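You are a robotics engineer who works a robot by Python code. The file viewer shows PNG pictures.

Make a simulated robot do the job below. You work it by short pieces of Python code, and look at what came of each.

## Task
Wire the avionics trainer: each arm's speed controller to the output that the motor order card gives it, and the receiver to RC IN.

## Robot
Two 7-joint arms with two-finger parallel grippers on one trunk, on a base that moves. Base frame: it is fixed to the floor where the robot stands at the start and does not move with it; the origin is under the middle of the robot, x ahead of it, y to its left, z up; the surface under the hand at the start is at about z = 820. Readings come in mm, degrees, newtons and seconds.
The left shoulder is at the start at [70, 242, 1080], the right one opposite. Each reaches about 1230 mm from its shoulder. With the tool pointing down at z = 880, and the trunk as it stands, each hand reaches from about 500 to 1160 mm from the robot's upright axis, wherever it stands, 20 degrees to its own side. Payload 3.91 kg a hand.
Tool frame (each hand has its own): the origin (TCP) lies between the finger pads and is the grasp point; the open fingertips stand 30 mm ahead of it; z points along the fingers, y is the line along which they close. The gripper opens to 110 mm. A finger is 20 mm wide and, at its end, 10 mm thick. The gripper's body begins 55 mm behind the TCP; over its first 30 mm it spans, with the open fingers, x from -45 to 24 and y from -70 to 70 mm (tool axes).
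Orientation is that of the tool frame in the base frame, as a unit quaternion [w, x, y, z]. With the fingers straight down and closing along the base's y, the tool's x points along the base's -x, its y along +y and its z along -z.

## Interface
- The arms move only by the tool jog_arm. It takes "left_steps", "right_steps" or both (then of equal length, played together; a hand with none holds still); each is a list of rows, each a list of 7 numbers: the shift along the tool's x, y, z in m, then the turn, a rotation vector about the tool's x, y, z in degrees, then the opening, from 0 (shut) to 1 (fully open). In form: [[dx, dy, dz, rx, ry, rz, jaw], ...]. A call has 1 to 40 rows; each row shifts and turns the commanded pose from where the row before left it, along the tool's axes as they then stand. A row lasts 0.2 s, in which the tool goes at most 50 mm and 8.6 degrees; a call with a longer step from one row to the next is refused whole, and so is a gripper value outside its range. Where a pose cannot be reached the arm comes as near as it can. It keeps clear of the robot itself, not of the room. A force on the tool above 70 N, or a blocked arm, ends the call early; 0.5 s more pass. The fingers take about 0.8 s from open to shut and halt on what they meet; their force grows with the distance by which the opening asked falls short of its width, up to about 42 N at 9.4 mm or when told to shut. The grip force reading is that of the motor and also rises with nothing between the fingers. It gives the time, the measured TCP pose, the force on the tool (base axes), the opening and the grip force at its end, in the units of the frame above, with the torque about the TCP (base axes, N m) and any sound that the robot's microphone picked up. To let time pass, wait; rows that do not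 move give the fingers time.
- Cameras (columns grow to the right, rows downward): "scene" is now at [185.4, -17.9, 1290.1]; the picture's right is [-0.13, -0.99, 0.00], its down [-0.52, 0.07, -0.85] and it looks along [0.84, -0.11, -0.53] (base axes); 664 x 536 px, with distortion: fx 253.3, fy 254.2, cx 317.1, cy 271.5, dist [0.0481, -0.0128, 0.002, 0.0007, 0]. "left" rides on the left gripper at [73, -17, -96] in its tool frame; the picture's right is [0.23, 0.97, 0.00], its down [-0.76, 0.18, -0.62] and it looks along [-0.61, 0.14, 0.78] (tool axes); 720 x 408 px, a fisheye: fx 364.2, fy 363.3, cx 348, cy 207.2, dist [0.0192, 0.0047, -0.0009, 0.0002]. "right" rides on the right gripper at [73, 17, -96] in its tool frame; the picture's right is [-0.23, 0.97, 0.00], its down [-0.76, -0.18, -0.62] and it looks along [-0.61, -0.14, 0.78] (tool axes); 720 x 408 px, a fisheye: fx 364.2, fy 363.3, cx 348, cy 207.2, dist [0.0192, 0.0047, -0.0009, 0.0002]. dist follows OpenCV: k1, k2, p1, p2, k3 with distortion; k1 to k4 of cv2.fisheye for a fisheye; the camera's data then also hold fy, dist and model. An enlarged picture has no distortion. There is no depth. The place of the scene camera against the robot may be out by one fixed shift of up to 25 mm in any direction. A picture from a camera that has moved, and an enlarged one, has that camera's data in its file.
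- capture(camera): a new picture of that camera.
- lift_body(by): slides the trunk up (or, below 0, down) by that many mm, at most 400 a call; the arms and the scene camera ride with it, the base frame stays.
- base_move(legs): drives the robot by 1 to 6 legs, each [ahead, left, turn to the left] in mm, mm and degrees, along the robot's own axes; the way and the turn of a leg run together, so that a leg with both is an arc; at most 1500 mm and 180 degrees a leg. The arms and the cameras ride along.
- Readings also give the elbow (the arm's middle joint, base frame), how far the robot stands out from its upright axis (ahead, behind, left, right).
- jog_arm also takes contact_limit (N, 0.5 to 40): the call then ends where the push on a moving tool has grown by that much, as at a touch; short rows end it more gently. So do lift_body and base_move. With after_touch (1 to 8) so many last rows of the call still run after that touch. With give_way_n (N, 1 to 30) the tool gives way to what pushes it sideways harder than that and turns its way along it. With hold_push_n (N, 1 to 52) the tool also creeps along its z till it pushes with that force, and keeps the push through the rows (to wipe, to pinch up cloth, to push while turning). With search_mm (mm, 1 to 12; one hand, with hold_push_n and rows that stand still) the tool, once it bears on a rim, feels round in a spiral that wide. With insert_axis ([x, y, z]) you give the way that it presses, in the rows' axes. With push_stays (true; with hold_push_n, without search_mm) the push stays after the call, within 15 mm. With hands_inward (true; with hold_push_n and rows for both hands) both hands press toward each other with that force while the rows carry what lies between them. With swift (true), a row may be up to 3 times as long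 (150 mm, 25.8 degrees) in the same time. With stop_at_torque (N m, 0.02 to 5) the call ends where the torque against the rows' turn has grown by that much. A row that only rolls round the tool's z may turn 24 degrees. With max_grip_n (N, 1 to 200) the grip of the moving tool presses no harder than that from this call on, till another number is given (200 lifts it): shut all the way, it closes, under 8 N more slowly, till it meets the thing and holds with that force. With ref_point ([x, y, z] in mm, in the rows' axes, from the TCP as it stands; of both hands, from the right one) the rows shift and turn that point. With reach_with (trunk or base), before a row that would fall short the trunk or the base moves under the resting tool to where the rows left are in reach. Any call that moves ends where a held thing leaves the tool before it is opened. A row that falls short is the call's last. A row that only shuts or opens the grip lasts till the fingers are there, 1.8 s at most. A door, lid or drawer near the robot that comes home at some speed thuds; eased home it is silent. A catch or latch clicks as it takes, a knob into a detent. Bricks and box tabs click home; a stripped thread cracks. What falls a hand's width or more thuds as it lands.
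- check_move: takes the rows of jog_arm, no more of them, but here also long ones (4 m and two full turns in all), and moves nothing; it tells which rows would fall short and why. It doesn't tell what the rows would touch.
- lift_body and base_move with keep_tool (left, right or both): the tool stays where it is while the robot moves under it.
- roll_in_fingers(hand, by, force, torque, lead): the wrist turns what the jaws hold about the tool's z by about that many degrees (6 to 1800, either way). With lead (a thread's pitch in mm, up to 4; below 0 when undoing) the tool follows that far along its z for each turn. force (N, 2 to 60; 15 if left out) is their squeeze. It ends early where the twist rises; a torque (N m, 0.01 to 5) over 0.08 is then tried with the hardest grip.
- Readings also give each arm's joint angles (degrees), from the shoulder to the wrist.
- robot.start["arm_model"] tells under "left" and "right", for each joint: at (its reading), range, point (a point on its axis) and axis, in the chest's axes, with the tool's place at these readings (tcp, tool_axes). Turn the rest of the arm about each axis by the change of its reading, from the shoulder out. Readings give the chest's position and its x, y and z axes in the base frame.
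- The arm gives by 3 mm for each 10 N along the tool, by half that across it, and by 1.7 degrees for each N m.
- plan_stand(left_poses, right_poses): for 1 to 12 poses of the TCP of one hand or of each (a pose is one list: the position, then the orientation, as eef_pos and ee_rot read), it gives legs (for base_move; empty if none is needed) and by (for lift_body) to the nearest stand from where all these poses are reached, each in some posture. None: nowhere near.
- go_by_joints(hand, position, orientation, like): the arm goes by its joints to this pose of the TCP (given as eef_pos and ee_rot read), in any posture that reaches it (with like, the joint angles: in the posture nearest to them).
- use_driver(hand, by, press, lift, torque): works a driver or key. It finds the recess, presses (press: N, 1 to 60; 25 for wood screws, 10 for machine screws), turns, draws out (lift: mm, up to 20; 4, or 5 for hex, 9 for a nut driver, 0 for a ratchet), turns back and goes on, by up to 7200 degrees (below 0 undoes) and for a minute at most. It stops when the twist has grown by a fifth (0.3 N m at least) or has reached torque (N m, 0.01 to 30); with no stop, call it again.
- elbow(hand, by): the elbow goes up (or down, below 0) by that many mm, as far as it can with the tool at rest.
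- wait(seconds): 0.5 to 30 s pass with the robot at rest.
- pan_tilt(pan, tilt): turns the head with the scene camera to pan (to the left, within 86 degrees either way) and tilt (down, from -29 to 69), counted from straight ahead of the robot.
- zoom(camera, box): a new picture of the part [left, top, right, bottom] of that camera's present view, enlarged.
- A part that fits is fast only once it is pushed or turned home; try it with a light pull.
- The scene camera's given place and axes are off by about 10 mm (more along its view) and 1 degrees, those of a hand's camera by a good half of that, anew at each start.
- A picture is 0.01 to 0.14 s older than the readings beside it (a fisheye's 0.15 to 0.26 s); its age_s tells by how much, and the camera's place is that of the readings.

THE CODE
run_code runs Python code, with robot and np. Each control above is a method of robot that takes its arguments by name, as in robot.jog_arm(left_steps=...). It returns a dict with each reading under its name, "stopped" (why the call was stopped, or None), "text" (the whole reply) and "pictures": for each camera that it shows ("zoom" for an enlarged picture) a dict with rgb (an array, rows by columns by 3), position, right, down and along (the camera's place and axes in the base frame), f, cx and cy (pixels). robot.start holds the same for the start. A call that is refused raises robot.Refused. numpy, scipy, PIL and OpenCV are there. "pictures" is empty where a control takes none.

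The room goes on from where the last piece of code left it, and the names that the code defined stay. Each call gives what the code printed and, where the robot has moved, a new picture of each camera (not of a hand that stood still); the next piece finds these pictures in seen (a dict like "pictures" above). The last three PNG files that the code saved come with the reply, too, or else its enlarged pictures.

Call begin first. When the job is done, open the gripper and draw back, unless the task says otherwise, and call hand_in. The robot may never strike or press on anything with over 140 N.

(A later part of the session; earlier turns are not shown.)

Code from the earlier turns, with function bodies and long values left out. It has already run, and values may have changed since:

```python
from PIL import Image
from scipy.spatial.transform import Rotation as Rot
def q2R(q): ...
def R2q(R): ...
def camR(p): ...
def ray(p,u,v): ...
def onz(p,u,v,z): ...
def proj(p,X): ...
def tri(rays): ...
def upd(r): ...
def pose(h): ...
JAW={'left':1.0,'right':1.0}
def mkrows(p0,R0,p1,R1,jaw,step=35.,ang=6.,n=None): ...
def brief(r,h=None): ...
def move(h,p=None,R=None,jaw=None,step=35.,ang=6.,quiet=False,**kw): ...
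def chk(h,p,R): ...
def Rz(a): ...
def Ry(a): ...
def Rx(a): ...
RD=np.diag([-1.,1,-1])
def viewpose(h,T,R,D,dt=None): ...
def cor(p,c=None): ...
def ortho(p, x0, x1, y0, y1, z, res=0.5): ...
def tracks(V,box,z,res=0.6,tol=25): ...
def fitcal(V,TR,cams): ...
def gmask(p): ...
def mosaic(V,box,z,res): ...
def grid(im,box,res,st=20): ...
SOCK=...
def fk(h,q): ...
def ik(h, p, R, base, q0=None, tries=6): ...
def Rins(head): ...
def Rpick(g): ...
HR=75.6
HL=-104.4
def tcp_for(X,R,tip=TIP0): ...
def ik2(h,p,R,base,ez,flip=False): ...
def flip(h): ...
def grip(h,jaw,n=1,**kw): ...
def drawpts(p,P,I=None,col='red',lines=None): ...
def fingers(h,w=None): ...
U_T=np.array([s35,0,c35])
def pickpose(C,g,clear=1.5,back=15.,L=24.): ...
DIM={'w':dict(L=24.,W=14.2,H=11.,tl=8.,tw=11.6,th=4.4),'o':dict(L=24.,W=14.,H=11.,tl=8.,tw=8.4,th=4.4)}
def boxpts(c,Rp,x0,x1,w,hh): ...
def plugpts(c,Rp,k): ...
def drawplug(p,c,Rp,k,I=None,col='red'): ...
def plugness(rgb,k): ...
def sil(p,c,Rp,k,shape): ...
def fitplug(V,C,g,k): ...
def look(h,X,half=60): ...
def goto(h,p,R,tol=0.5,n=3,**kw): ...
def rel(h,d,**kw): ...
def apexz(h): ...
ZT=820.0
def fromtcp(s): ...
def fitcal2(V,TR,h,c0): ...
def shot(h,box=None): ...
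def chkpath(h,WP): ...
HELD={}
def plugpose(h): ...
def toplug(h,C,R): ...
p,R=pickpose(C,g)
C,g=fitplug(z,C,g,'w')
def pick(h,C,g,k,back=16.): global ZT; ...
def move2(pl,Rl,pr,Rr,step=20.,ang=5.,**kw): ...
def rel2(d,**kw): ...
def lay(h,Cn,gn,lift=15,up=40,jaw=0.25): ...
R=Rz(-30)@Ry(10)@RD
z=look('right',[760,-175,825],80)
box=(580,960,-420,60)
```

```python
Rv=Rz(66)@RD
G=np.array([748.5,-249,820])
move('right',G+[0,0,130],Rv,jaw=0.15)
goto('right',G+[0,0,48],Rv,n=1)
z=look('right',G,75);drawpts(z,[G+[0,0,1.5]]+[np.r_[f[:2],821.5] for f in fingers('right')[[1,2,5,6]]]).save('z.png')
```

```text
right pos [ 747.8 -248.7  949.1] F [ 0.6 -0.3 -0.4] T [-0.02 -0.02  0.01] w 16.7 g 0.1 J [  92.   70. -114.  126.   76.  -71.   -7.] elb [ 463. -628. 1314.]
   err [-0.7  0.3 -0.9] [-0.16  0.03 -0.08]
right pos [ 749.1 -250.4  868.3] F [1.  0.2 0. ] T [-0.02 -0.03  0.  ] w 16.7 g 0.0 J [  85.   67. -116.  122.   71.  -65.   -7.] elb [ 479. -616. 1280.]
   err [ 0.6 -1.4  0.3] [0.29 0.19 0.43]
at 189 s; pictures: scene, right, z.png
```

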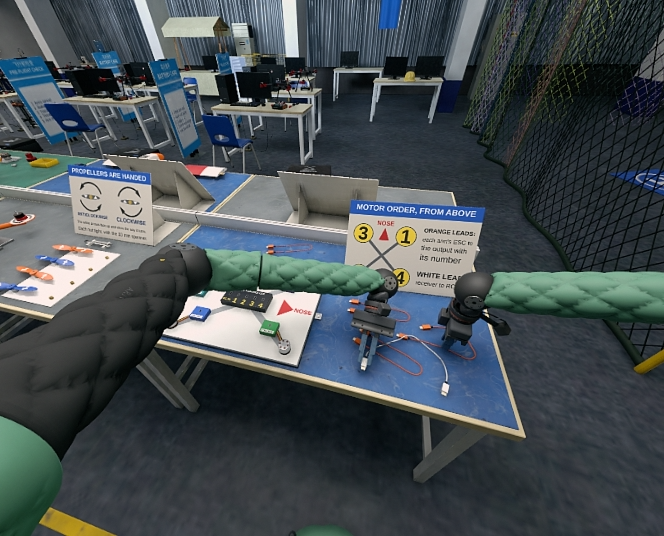

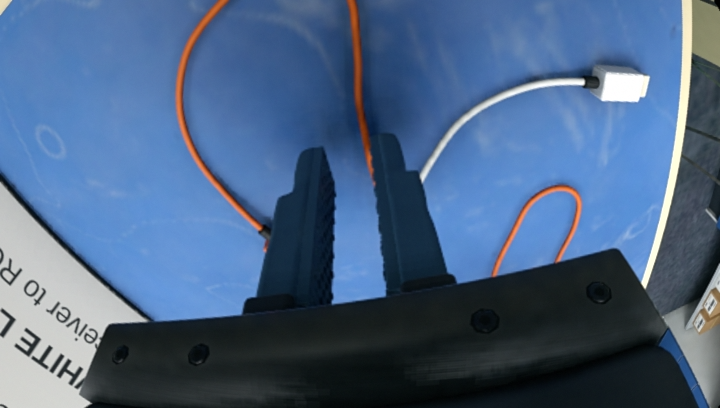

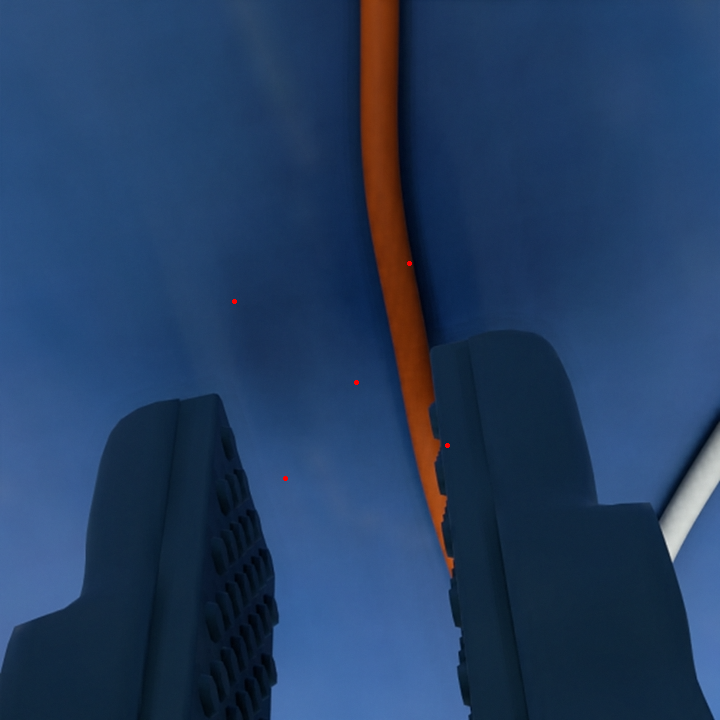

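```python
G=onz(cor(z),415,355,821.7);print(G);G[2]=820
goto('right',G+[0,0,36],Rv,n=0)
r=rel('right',[0,0,-9],step=0.8,contact_limit=3)
rel('right',[0,0,0.5],quiet=True)
r=grip('right',0.0,max_grip_n=15);r=upd(robot.wait(seconds=0.5));brief(r,'right')
rel('right',[-3,-8,30],step=8)
z=look('scene',[760,-190,840],45);Image.fromarray(z['rgb']).save('z.png')
```

```text
[ 742.22 -248.12  821.7 ]
right pos [ 742.4 -248.   852.5] F [-0.6 -0.3 -1. ] T [-0.02  0.   -0.06] w 16.7 g 0.1 J [  84.   67. -116.  122.   69.  -65.   -5.] elb [ 479. -612. 1272.]
   err [ 0.18  0.12 -3.5 ] [-0.13 -0.22 -0.08]
right pos [ 741.7 -247.7  850.2] F [-0.5 -0.5 -0.3] T [-0.04  0.01  0.  ] w 16.7 g 0.1 J [  84.   67. -116.  122.   69.  -65.   -5.] elb [ 477. -615. 1268.]
STOPPED stopped in row 10 (right hand): the force on the tool changed by as much as was asked; the commanded pose now lies on the row's line, as far along as the tool got
   err [-0.7  0.3  6.7] [-0.03 -0.16  0.  ]
right pos [ 741.7 -247.9  850.5] F [ 0.   0.1 -0.3] T [ 0.   -0.01  0.04] w 2.1 g 16.7 J [  84.   67. -116.  122.   69.  -65.   -6.] elb [ 479. -612. 1268.]
right pos [ 738.7 -254.5  881.5] F [ 0.1 -0.4 -0.9] T [-0.02 -0.03 -0.01] w 2.1 g 16.7 J [  86.   69. -114.  124.   71.  -68.   -7.] elb [ 462. -624. 1279.]
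   err [0.  1.4 1. ] [ 0.06 -0.1  -0.  ]
at 195 s; pictures: scene, right, z.png
```

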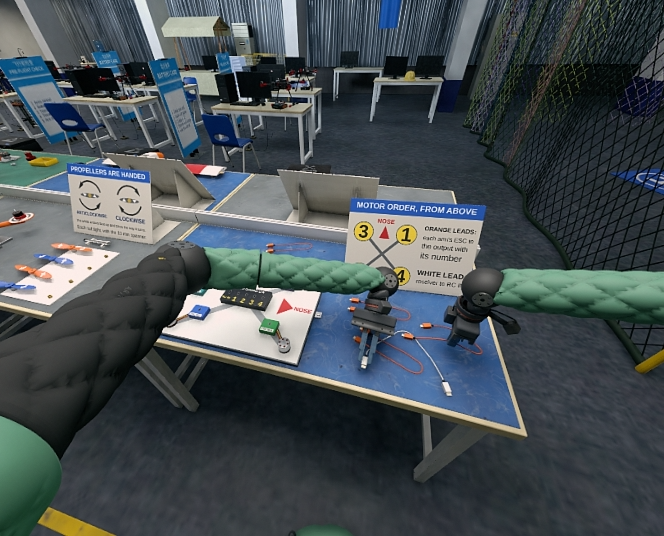

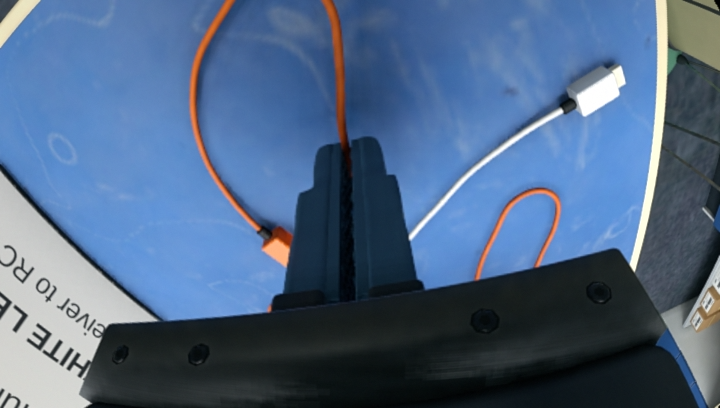

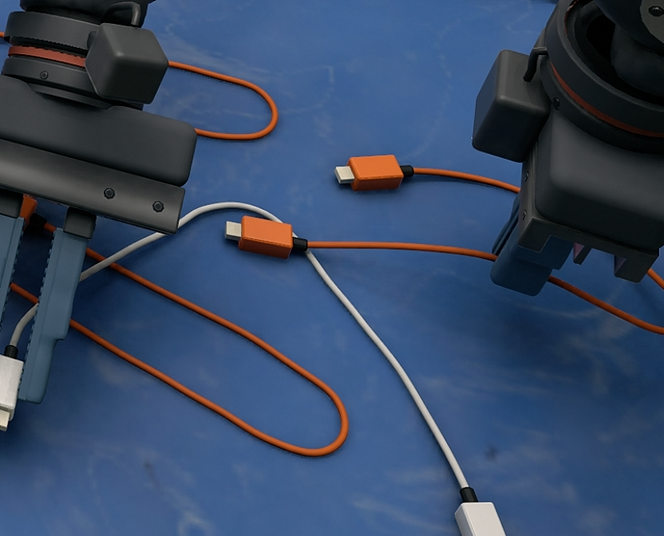

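```python
rel('right',[0,-10,20],step=8)
rel('right',[5,-70,0],step=10)
p,R=pose('right');move('right',[p[0],p[1],853],R,step=8)
grip('right',0.2,max_grip_n=200);upd(robot.wait(seconds=0.5))
rel('right',[0,0,110])
z=look('scene',[740,-230,830],65);Image.fromarray(z['rgb']).save('z.png')
```

```text
right pos [ 738.7 -265.   900. ] F [-0.6  0.4  0.4] T [ 0.04 -0.02  0.  ] w 2.1 g 17.3 J [  87.   71. -114.  125.   73.  -69.   -9.] elb [ 449. -631. 1284.]
   err [ 0.  -0.5 -1.5] [0. 0. 0.]
right pos [ 744.9 -334.6  900.9] F [ 0.  -0.6  0.4] T [-0.05 -0.01  0.01] w 2.1 g 17.2 J [  86.   77. -112.  121.   74.  -68.  -18.] elb [ 399. -649. 1292.]
   err [1.2 0.4 0.9] [0. 0. 0.]
right pos [ 744.4 -334.8  853.1] F [-0.3  0.2 -0.2] T [ 0.03 -0.02 -0.03] w 2.1 g 17.0 J [  82.   75. -113.  119.   72.  -65.  -17.] elb [ 410. -642. 1270.]
   err [-0.5 -0.2  0.1] [-0.06  0.1   0.  ]
right pos [ 743.4 -334.9  964.9] F [ 0.2 -0.3  0.1] T [0.02 0.01 0.  ] w 22.2 g 0.0 J [  88.   79. -107.  124.   79.  -75.  -19.] elb [ 380. -654. 1297.]
   err [-1.  -0.2  1.5] [-0.1  -0.06 -0.  ]
at 202 s; pictures: scene, right, z.png
```

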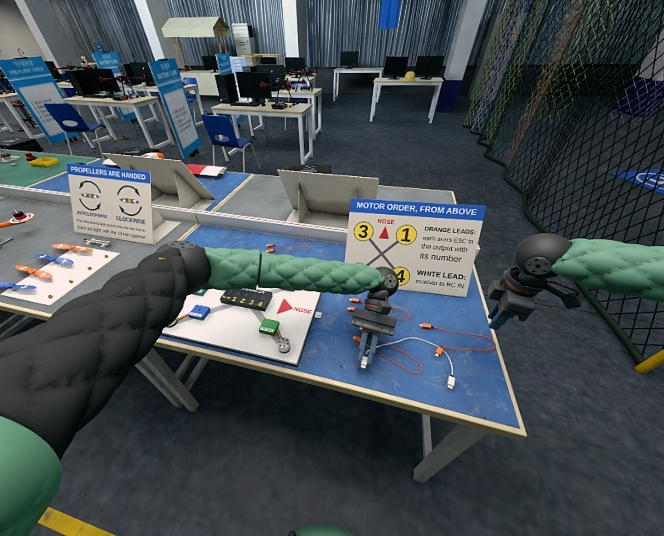

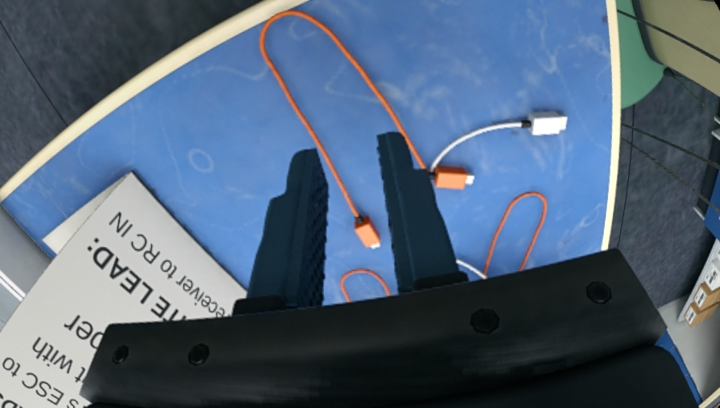

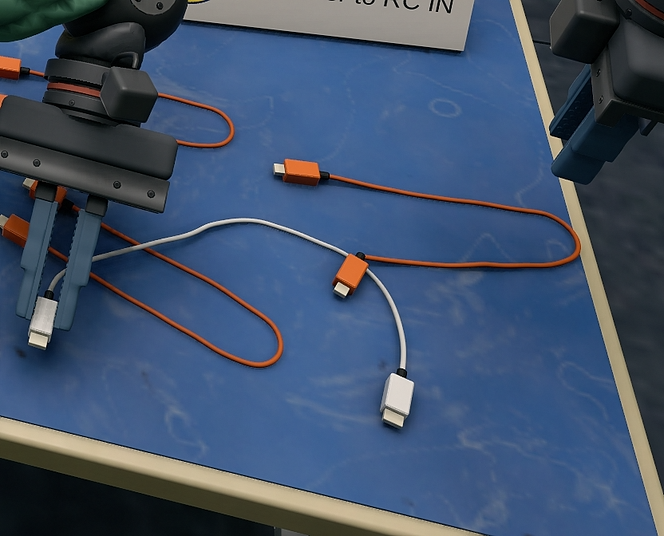

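```python
C=np.array([718,-232,826.])
R=Rz(-30)@Ry(15)@RD
move('right',viewpose('right',C,R,210),R,jaw=0.45)
z=look('right',C,75);Image.fromarray(z['rgb']).save('z.png')
C,g=fitplug(z,onz(cor(shot('scene')),439,351,826)*0+C,150,'o');drawplug(z,C,Rz(g),'o').save('z2.png')
```

```text
right pos [ 741.3 -244.2  920.3] F [-0.6  0.2 -0.6] T [-0.01 -0.01  0.01] w 49.1 g 0.1 J [  85.   69. -108.  120.   91.  -74.   79.] elb [ 464. -622. 1277.]
   err [ 1.59  0.5  -2.39] [-0.04 -0.11 -0.29]
plug [ 728.8  -222.91  136.44] fill 0.956
at 206 s; pictures: scene, right, z.png, z2.png
```

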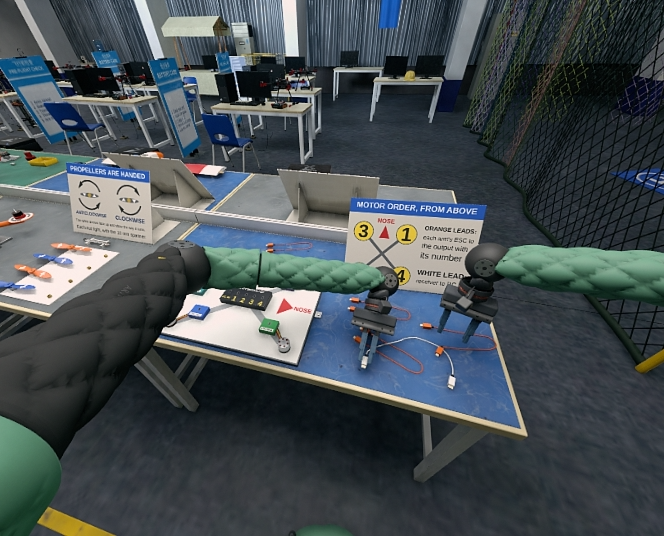

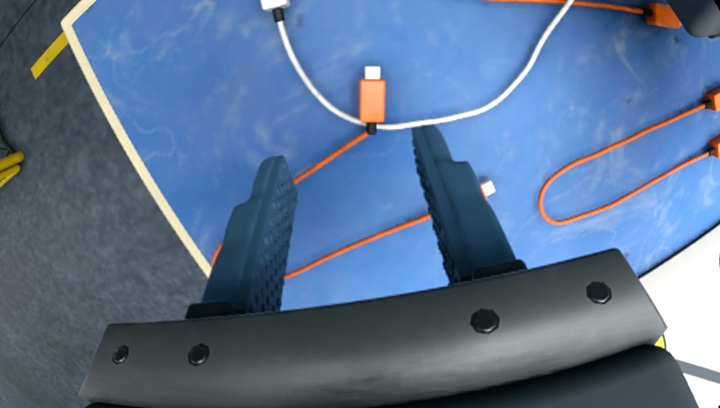

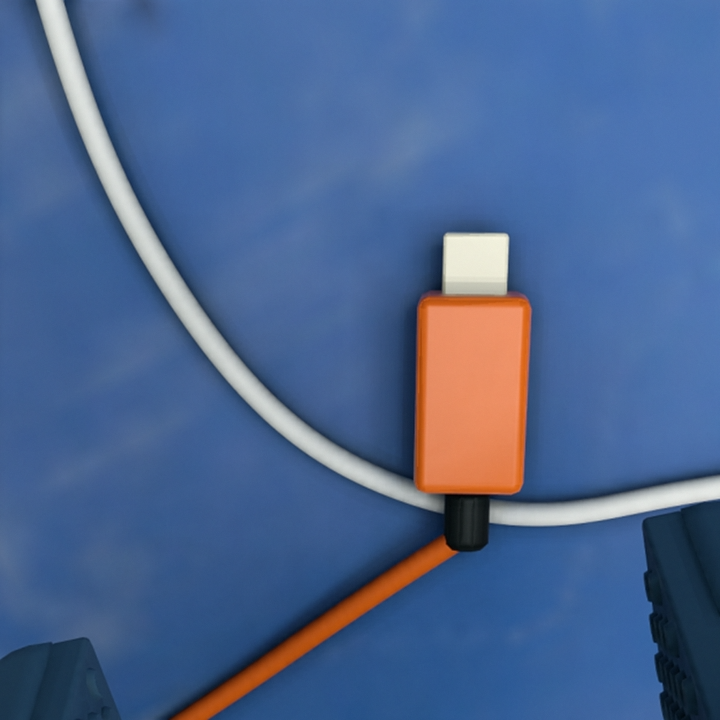

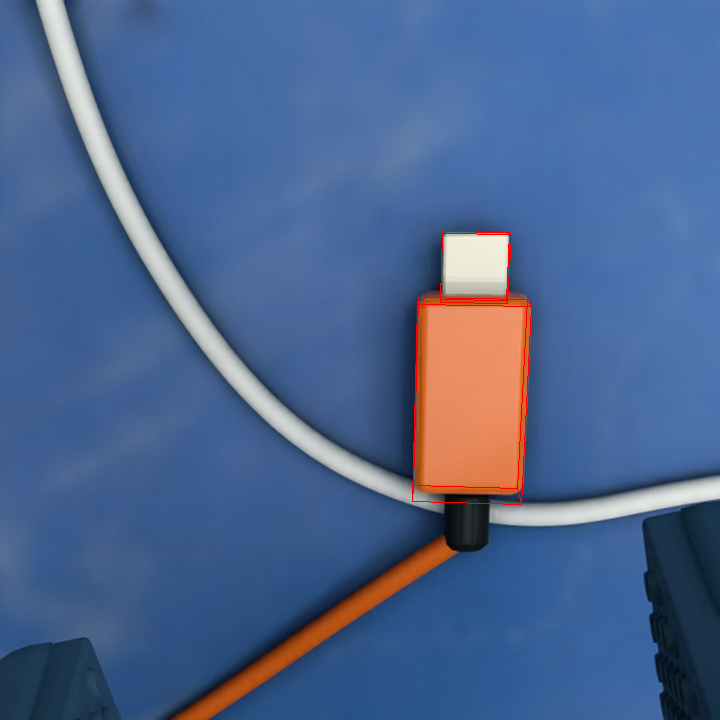

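```python
def gvec(g): return np.array([np.cos(np.radians(g)),np.sin(np.radians(g)),0])
def vpick(h,C,g,k,fwd=0.,yaw=None,zt=3.0):
    R=Rz(g+180 if yaw is None else yaw)@RD
    goto(h,np.r_[C[:2],875]+gvec(g)*fwd,R,n=0,jaw=0.26)
    z=look(h,C,75);C,g2=fitplug(z,C,g,k);drawplug(z,C,Rz(g2),k).save('v.png')
    R=Rz(g2-g)@R;p=np.r_[C[:2],850+zt]+gvec(g2)*fwd
    move(h,p+[0,0,8],R,quiet=True)
    r=move(h,p,R,step=2,contact_limit=4)
    if r['stopped']: return None
    grip(h,0.0);r=upd(robot.wait(seconds=0.5));brief(r,h)
    pp,RR=pose(h);HELD[h]=dict(c=RR.T@(C-pp)*[1,0,1],R=RR.T@Rz(g2),k=k)
    return True
def vlay(h,Cn,gn,lift=20,up=60,jaw=0.23):
    R=Rz(gn)@HELD[h]['R'].T;p=toplug(h,[Cn[0],Cn[1],825.5],R)
    goto(h,p+[0,0,lift],R,n=0,step=15,ang=6)
    move(h,p+[0,0,4],R,quiet=True,step=10)
    r=rel(h,[0,0,-7],step=0.8,contact_limit=2.5,quiet=True)
    grip(h,jaw);upd(robot.wait(seconds=0.5))
    rel(h,[0,0,up])
C=np.array([728.5,-222.6,825.5]);g=137
if vpick('right',C,g,'o',fwd=4):
    rel('right',[0,0,22],step=8)
    vlay('right',[777,-232],88,lift=22,up=110)
z=look('scene',[740,-230,830],65);Image.fromarray(z['rgb']).save('z.png')
```

```text
right pos [ 726.6 -218.9  874.7] F [ 0.2 -0.1 -0.4] T [ 0.01 -0.04  0.01] w 28.4 g 0.1 J [  81.   67. -110.  126.   68.  -69.  107.] elb [ 478. -617. 1262.]
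   err [ 1.03  0.97 -0.3 ] [ 0.28 -0.23  0.18]
plug [ 728.29 -224.58  138.43] fill 0.927
right pos [ 726.2 -222.8  852.9] F [-1.   0.3  2.9] T [-0.06  0.05 -0.02] w 28.5 g 0.3 J [  79.   67. -111.  125.   67.  -68.  105.] elb [ 482. -612. 1254.]
   err [ 0.9  -0.87 -0.1 ] [-0.19 -0.17  0.24]
right pos [ 725.8 -223.2  853. ] F [-2.1 -2.6  2.8] T [-0.1   0.06 -0.07] w 12.8 g 42.1 J [  79.   67. -111.  124.   67.  -68.  105.] elb [ 484. -611. 1253.]
right pos [ 725.3 -223.5  874.9] F [-0.7 -0.5 -0.5] T [-0.03 -0.03  0.  ] w 12.8 g 41.7 J [  80.   68. -110.  126.   68.  -70.  105.] elb [ 476. -615. 1258.]
   err [-0.5 -0.3 -0.1] [ 0.07 -0.15  0.15]
right pos [ 777.6 -229.8  873.3] F [ 0.  -0.4 -0.7] T [ 0.04 -0.02 -0.01] w 12.8 g 42.3 J [  78.   65. -104.  120.   72.  -70.  150.] elb [ 492. -606. 1250.]
   err [ 0.33 -0.57 -1.7 ] [ 0.25  0.04 -0.04]
right pos [ 778.2 -228.2  852.1] F [0.2 0.3 0. ] T [ 0.   -0.02 -0.01] w 12.8 g 41.6 J [  76.   64. -105.  118.   70.  -69.  151.] elb [ 500. -602. 1237.]
STOPPED stopped in row 9 (right hand): the force on the tool changed by as much as was asked; the commanded pose now lies on the row's line, as far along as the tool got
   err [1.  2.1 0.8] [0.   0.   0.16]
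right pos [ 776.2 -227.2  962.8] F [-0.8 -0.9  0. ] T [ 0.   -0.03  0.02] w 25.6 g 0.1 J [ 81.  68. -99. 124.  78. -78. 150.] elb [ 476. -615. 1273.]
   err [-2.   0.9  1.2] [-0.16 -0.16  0.  ]
at 219 s; pictures: scene, right, v.png, z.png
```

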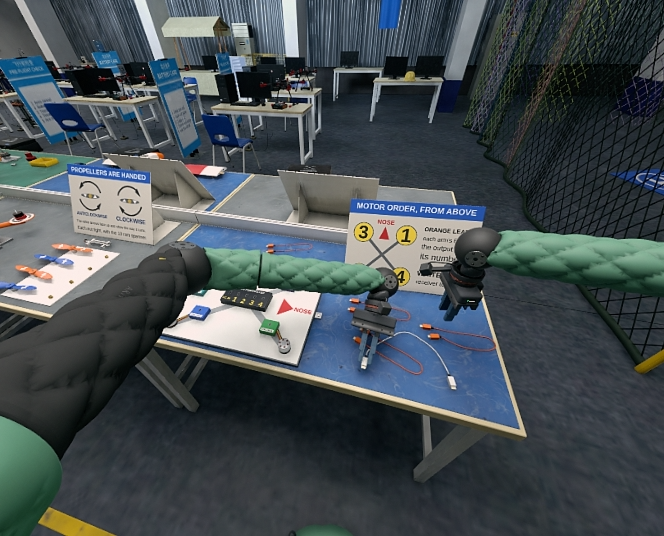

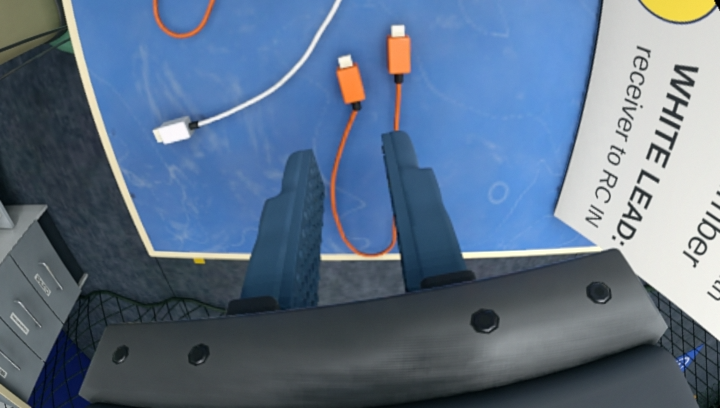

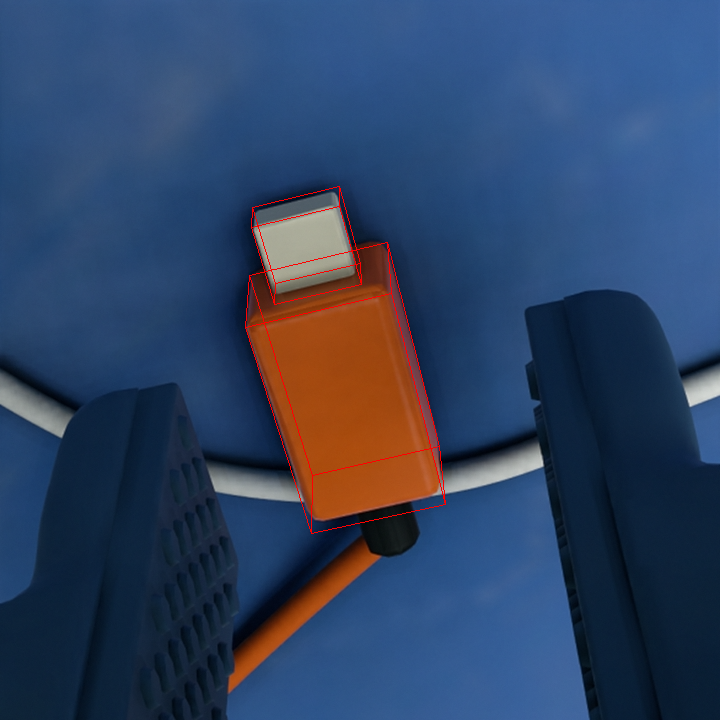

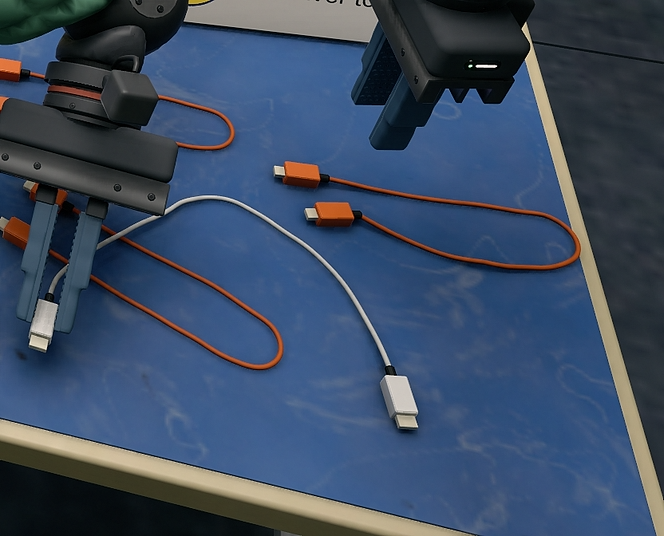

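```python
def rough(p,back,tip):
    a=onz(cor(p),*back,826);b=onz(cor(p),*tip,826);d=b-a
    g=np.degrees(np.arctan2(d[1],d[0]))%360;C=(a+b)/2;print('rough',C,g);return C,g
def approach(h,C,g,k,hi=110):
    p,R=pickpose(C,g)
    print(chk(h,p+[0,0,hi],R))
    move(h,p+[0,0,hi],R,jaw=0.27,quiet=True)
    goto(h,p+[0,0,35],R,n=0)
    z=look(h,C,75);C,g=fitplug(z,C,g,k);drawplug(z,C,Rz(g),k).save('z.png')
    return C,g
C,g=rough(shot('right'),(195,124),(154,135))
C,g=approach('right',C,g,'w')
```

```text
rough [ 640.33 -225.8   826.  ] 175.49411364928284
every row is in reach
right pos [ 662.1 -225.3  880.7] F [ 0.1  0.1 -0.7] T [-0.04 -0.03  0.01] w 29.5 g 0.1 J [  70.   61. -100.  110.  115. -100.   54.] elb [ 515. -587. 1199.]
   err [-0.    2.21 -1.2 ] [ 0.13  0.18 -0.21]
plug [ 643.29 -225.68  175.81] fill 0.932
at 224 s; pictures: scene, right, z.png
```

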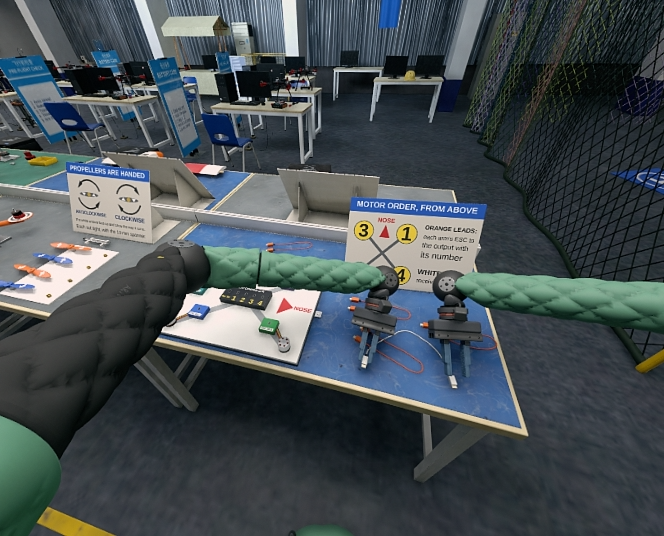

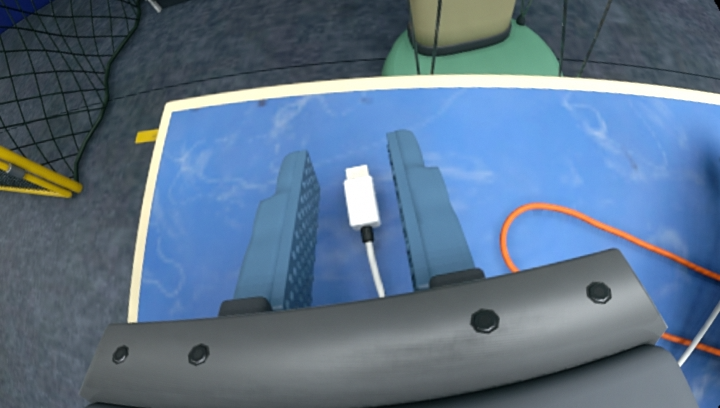

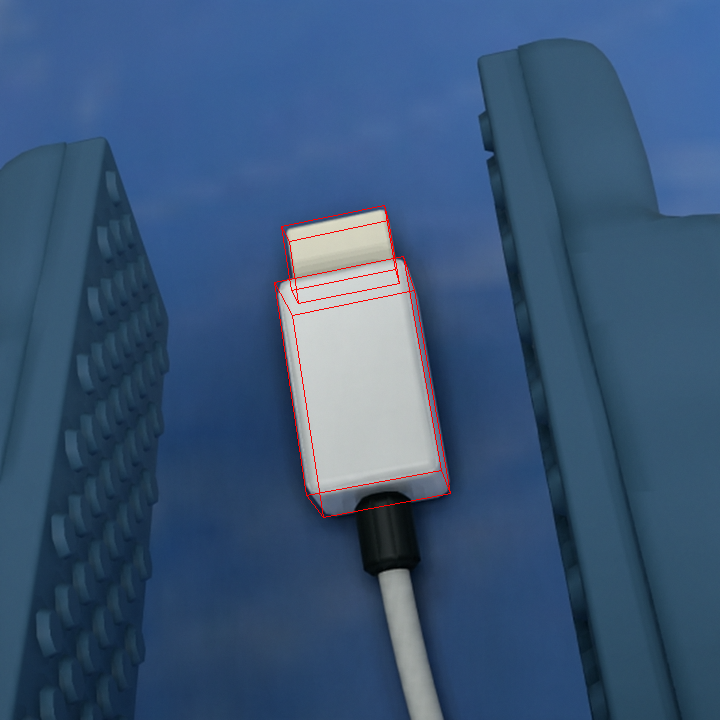

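```python
if pick('right',C,g,'w'):
    rel('right',[0,0,20],step=10)
    rel2(np.array([0,0,110.]),step=15)
    z=look('scene',plugpose('right')[0]/2+plugpose('left')[0]/2,80);Image.fromarray(z['rgb']).save('z.png')
```

```text
right pos [ 666.9 -228.9  852.6] F [ 0.4 -0.4 -0.1] T [0.03 0.01 0.02] w 29.5 g 0.0 J [  68.   60. -101.  108.  113.  -99.   52.] elb [ 518. -578. 1186.]
   err [ 0.84 -1.56  0.7 ] [ 0.17 -0.44  0.09]
plug [ 642.26 -226.88  175.95] fill 0.931
right pos [ 663.8 -228.1  844.9] F [ 0.2 -0.1 -0.7] T [ 0.   -0.02 -0.01] w 29.5 g 0.1 J [  68.   60. -101.  108.  113.  -99.   52.] elb [ 517. -578. 1182.]
STOPPED stopped in row 10 (right hand): the force on the tool changed by as much as was asked; the commanded pose now lies on the row's line, as far along as the tool got
   err [-1.7 -0.3  4. ] [ 0.05 -0.    0.1 ]
touch apex z 819.5753850066178
plug [ 642.33 -226.12  176.6 ] fill 0.912
  trim [1.53 0.53 1.29] 0.7
plug [ 643.51 -226.49  176.34] fill 0.932
  trim [ 0.5   0.15 -0.81] 0.39
right pos [ 666.7 -227.5  846.9] F [0.4 0.7 1. ] T [-0.01  0.   -0.02] w 12.5 g 42.0 J [  68.   60. -101.  108.  112.  -99.   51.] elb [ 521. -577. 1183.]
in hand [-4.95  0.27 30.91] front gap 3.9807110898528286 apex clear 1.654245407810322
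right pos [ 666.  -229.7  867.7] F [0.  0.4 0.1] T [ 0.   -0.02  0.  ] w 12.5 g 41.6 J [  69.   61. -100.  109.  113. -100.   52.] elb [ 514. -582. 1192.]
   err [-0.7 -2.2  0.8] [-0.1  -0.05  0.06]
left pos [699.7 -15.1 985.2] F [ 0.6 -0.4 -0.5] T [ 0.01 -0.01  0.  ] w 12.8 g 41.9 J [  80.   10. -101.   95.  129. -102.   66.] elb [ 766.  419. 1208.]
right pos [ 665.7 -226.4  978.3] F [ 0.5 -0.6  0.2] T [ 0.01 -0.02  0.01] w 12.5 g 41.5 J [  74.   64.  -96.  116.  120. -106.   58.] elb [ 501. -601. 1232.]
at 232 s; pictures: scene, right, left, right_grip.png, z.png
```

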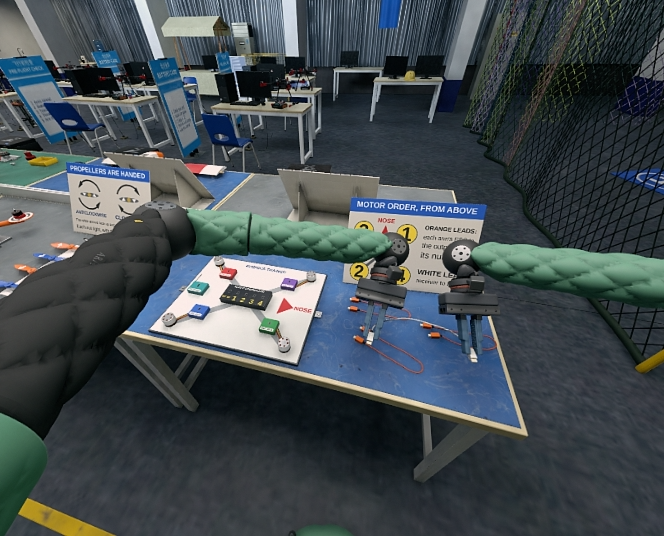

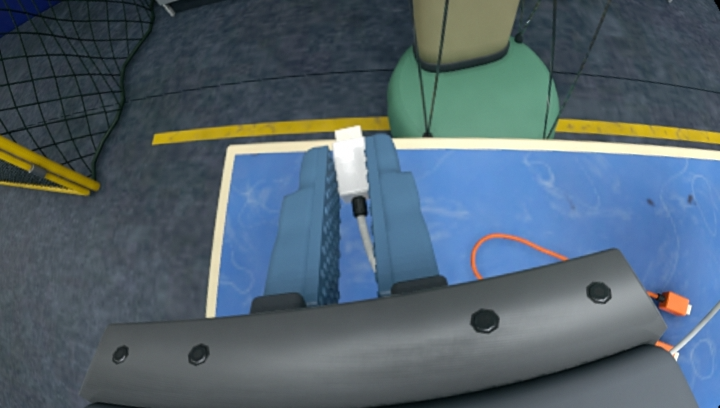

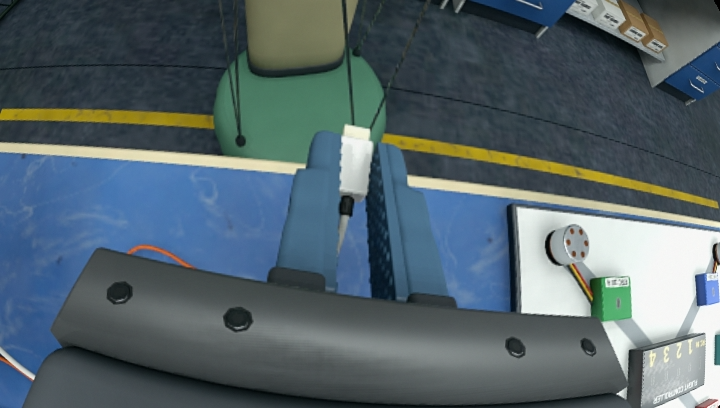

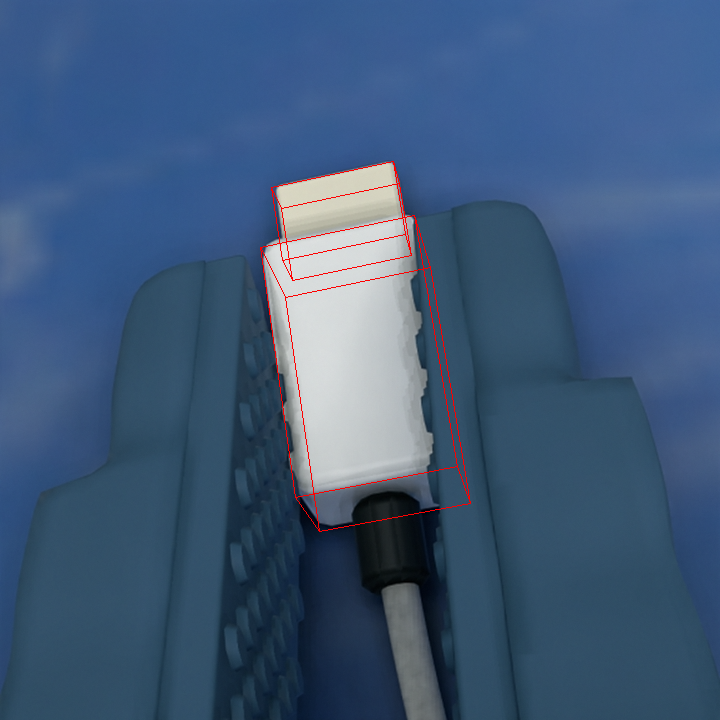

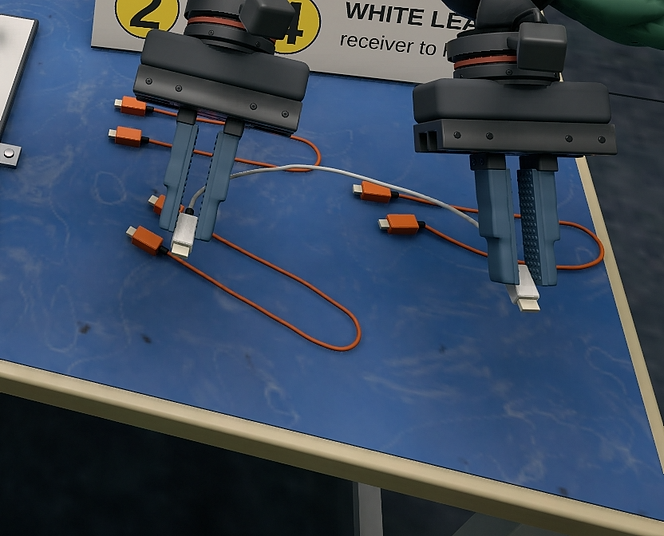

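```python
def tip_t(h):
    H=HELD[h];D=DIM[H['k']];return H['c']+H['R'][:,0]*(D['L']/2+D['tl'])
def tip(h):
    p,R=pose(h);return p+R@tip_t(h)
def both(tl,Rl,tr,Rr,**kw):
    return move2(np.array(tl,float)-Rl@tip_t('left'),Rl,np.array(tr,float)-Rr@tip_t('right'),Rr,**kw)
print(tip('left'),tip('right'))
ok=both([720,60,960],Rz(-30)@Ry(10)@RD,[690,-145,960],Rz(5)@Ry(10)@RD)
if ok: ok=both([780,200,960],Rz(-70)@Ry(-15)@RD,[740,0,960],Rz(45)@Ry(-15)@RD)
if ok: ok=both([880,400,950],Rins(HL),[830,205,950],Rins(HR))
z=look('scene',tip('right')/2+tip('left')/2,80);Image.fromarray(z['rgb']).save('z.png')
```

```text
[662.08  -1.41 964.95] [ 624.12 -223.91  956.34]
left pos [ 733.2   56.1 1001.7] F [-1.1  0.3 -0.5] T [ 0.03  0.01 -0.02] w 12.8 g 42.4 J [  89.   23. -101.  116.   92.  -84.   63.] elb [ 750.  533. 1285.]
right pos [ 705.6 -146.5 1003.8] F [-0.2 -0.1 -0.5] T [0.   0.01 0.02] w 12.5 g 42.3 J [ 80.  62. -93. 131.  88. -88.  64.] elb [ 521. -592. 1254.]
left pos [ 778.   204.4 1005. ] F [ 0.3 -0.1 -0.6] T [0.01 0.02 0.04] w 12.8 g 42.0 J [  88.   47. -102.  126.   77.  -66.   12.] elb [ 634.  724. 1285.]
right pos [ 733.9   -3.2 1007. ] F [ 0.2  0.  -0.3] T [-0.03 -0.01  0.  ] w 12.5 g 41.2 J [ 78.  52. -92. 135.  66. -75.  40.] elb [ 598. -532. 1231.]
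left pos [886.8 418.5 989.5] F [0.2 0.9 0.1] T [-0.01  0.03  0.02] w 12.8 g 42.4 J [ 80.  62. -94. 103. 116. -65. -74.] elb [ 512.  820. 1254.]
right pos [826.2 185.  990.7] F [-0.5  0.2  0.8] T [ 0.01  0.06 -0.01] w 12.5 g 41.7 J [ 75.  36. -90. 117.  69. -53.   8.] elb [ 688. -415. 1184.]
at 242 s; pictures: scene, right, left, z.png
```

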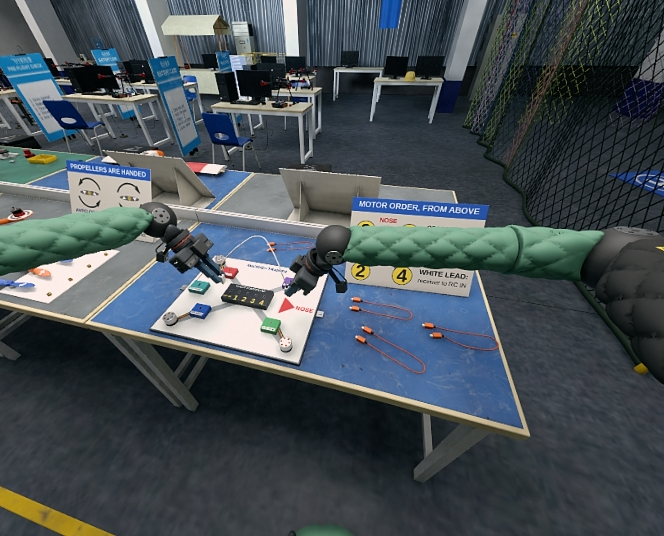

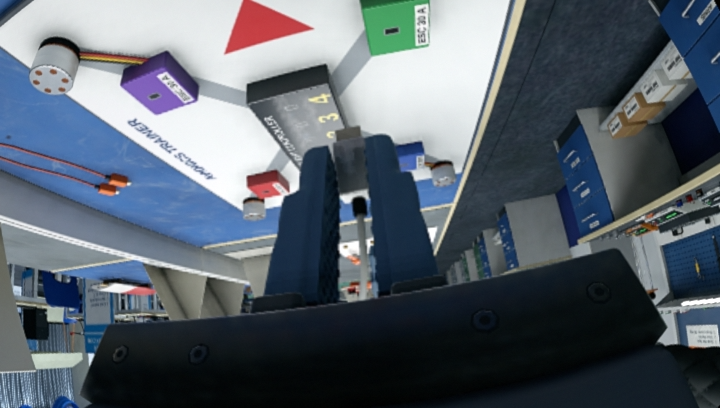

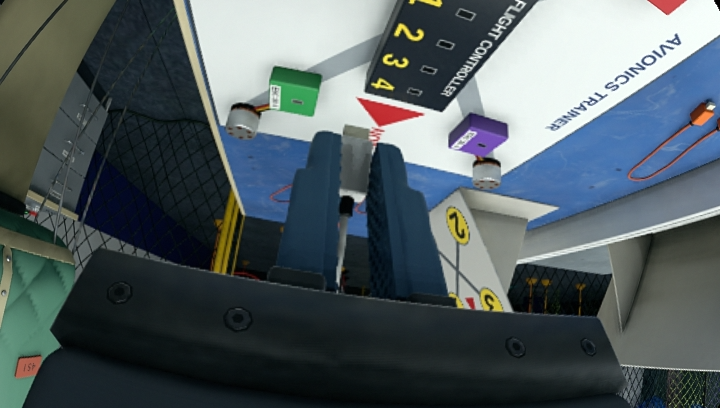

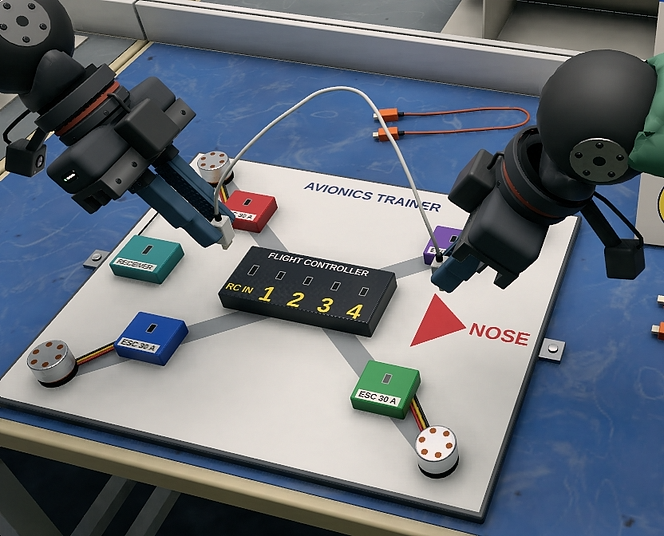

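```python
SOCK={k:np.array(v,float) for k,v in SOCK.items()}
for k in SOCK: SOCK[k][2]=852.
both(SOCK['teal']+[0,0,70],Rins(HL),SOCK['RC']+[0,0,70],Rins(HR))
both(SOCK['teal']+[0,0,12],Rins(HL),SOCK['RC']+[0,0,12],Rins(HR),step=12)
upd(robot.wait(seconds=0.5))
SW={'w':(13.6,6.4),'o':(10.6,6.4)}
def sockpts(X,k,head=HR):
    a,b=SW[k];return np.array([X+Rz(head)@[sx*b/2,sy*a/2,0] for sx,sy in [(-1,-1),(-1,1),(1,1),(1,-1)]])
SL=[(0,1),(1,2),(2,3),(3,0)]
def hview(h,name,draw=True,save=None):
    box=[292,50,412,170]
    z=shot(h,box);c,Rp=plugpose(h)
    if draw:
        I=drawplug(z,c,Rp,HELD[h]['k']);drawpts(z,sockpts(SOCK[name],HELD[h]['k']),I,'yellow',SL)
    else: I=Image.fromarray(z['rgb'])
    I.save(save or h+'.png');return z
zl=hview('left','teal');zr=hview('right','RC')
z=look('scene',tip('right')/2+tip('left')/2,45);Image.fromarray(z['rgb']).save('z.png')
```

```text
left pos [978.7 551.5 961.2] F [ 0.1 -1.   0.3] T [0. 0. 0.] w 12.8 g 42.5 J [ 78.  60. -92.  83. 121. -74. -91.] elb [ 529.  806. 1243.]
right pos [933.6 392.7 964.5] F [0.1 0.3 0.2] T [ 0.03 -0.02  0.04] w 12.5 g 42.5 J [ 74.  12. -90.  89.  73. -52.   3.] elb [ 757. -199. 1166.]
left pos [977.4 552.5 904.2] F [0.  0.4 0.4] T [ 0.01  0.04 -0.01] w 12.8 g 42.1 J [ 75.  58. -93.  80. 121. -72. -94.] elb [ 538.  798. 1221.]
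right pos [937.2 393.5 903.7] F [-1.   0.5  0.6] T [0.02 0.01 0.01] w 12.5 g 42.2 J [ 71.  10. -91.  86.  71. -49.   2.] elb [ 753. -190. 1132.]
at 248 s; pictures: scene, right, left, left.png, right.png, z.png
```

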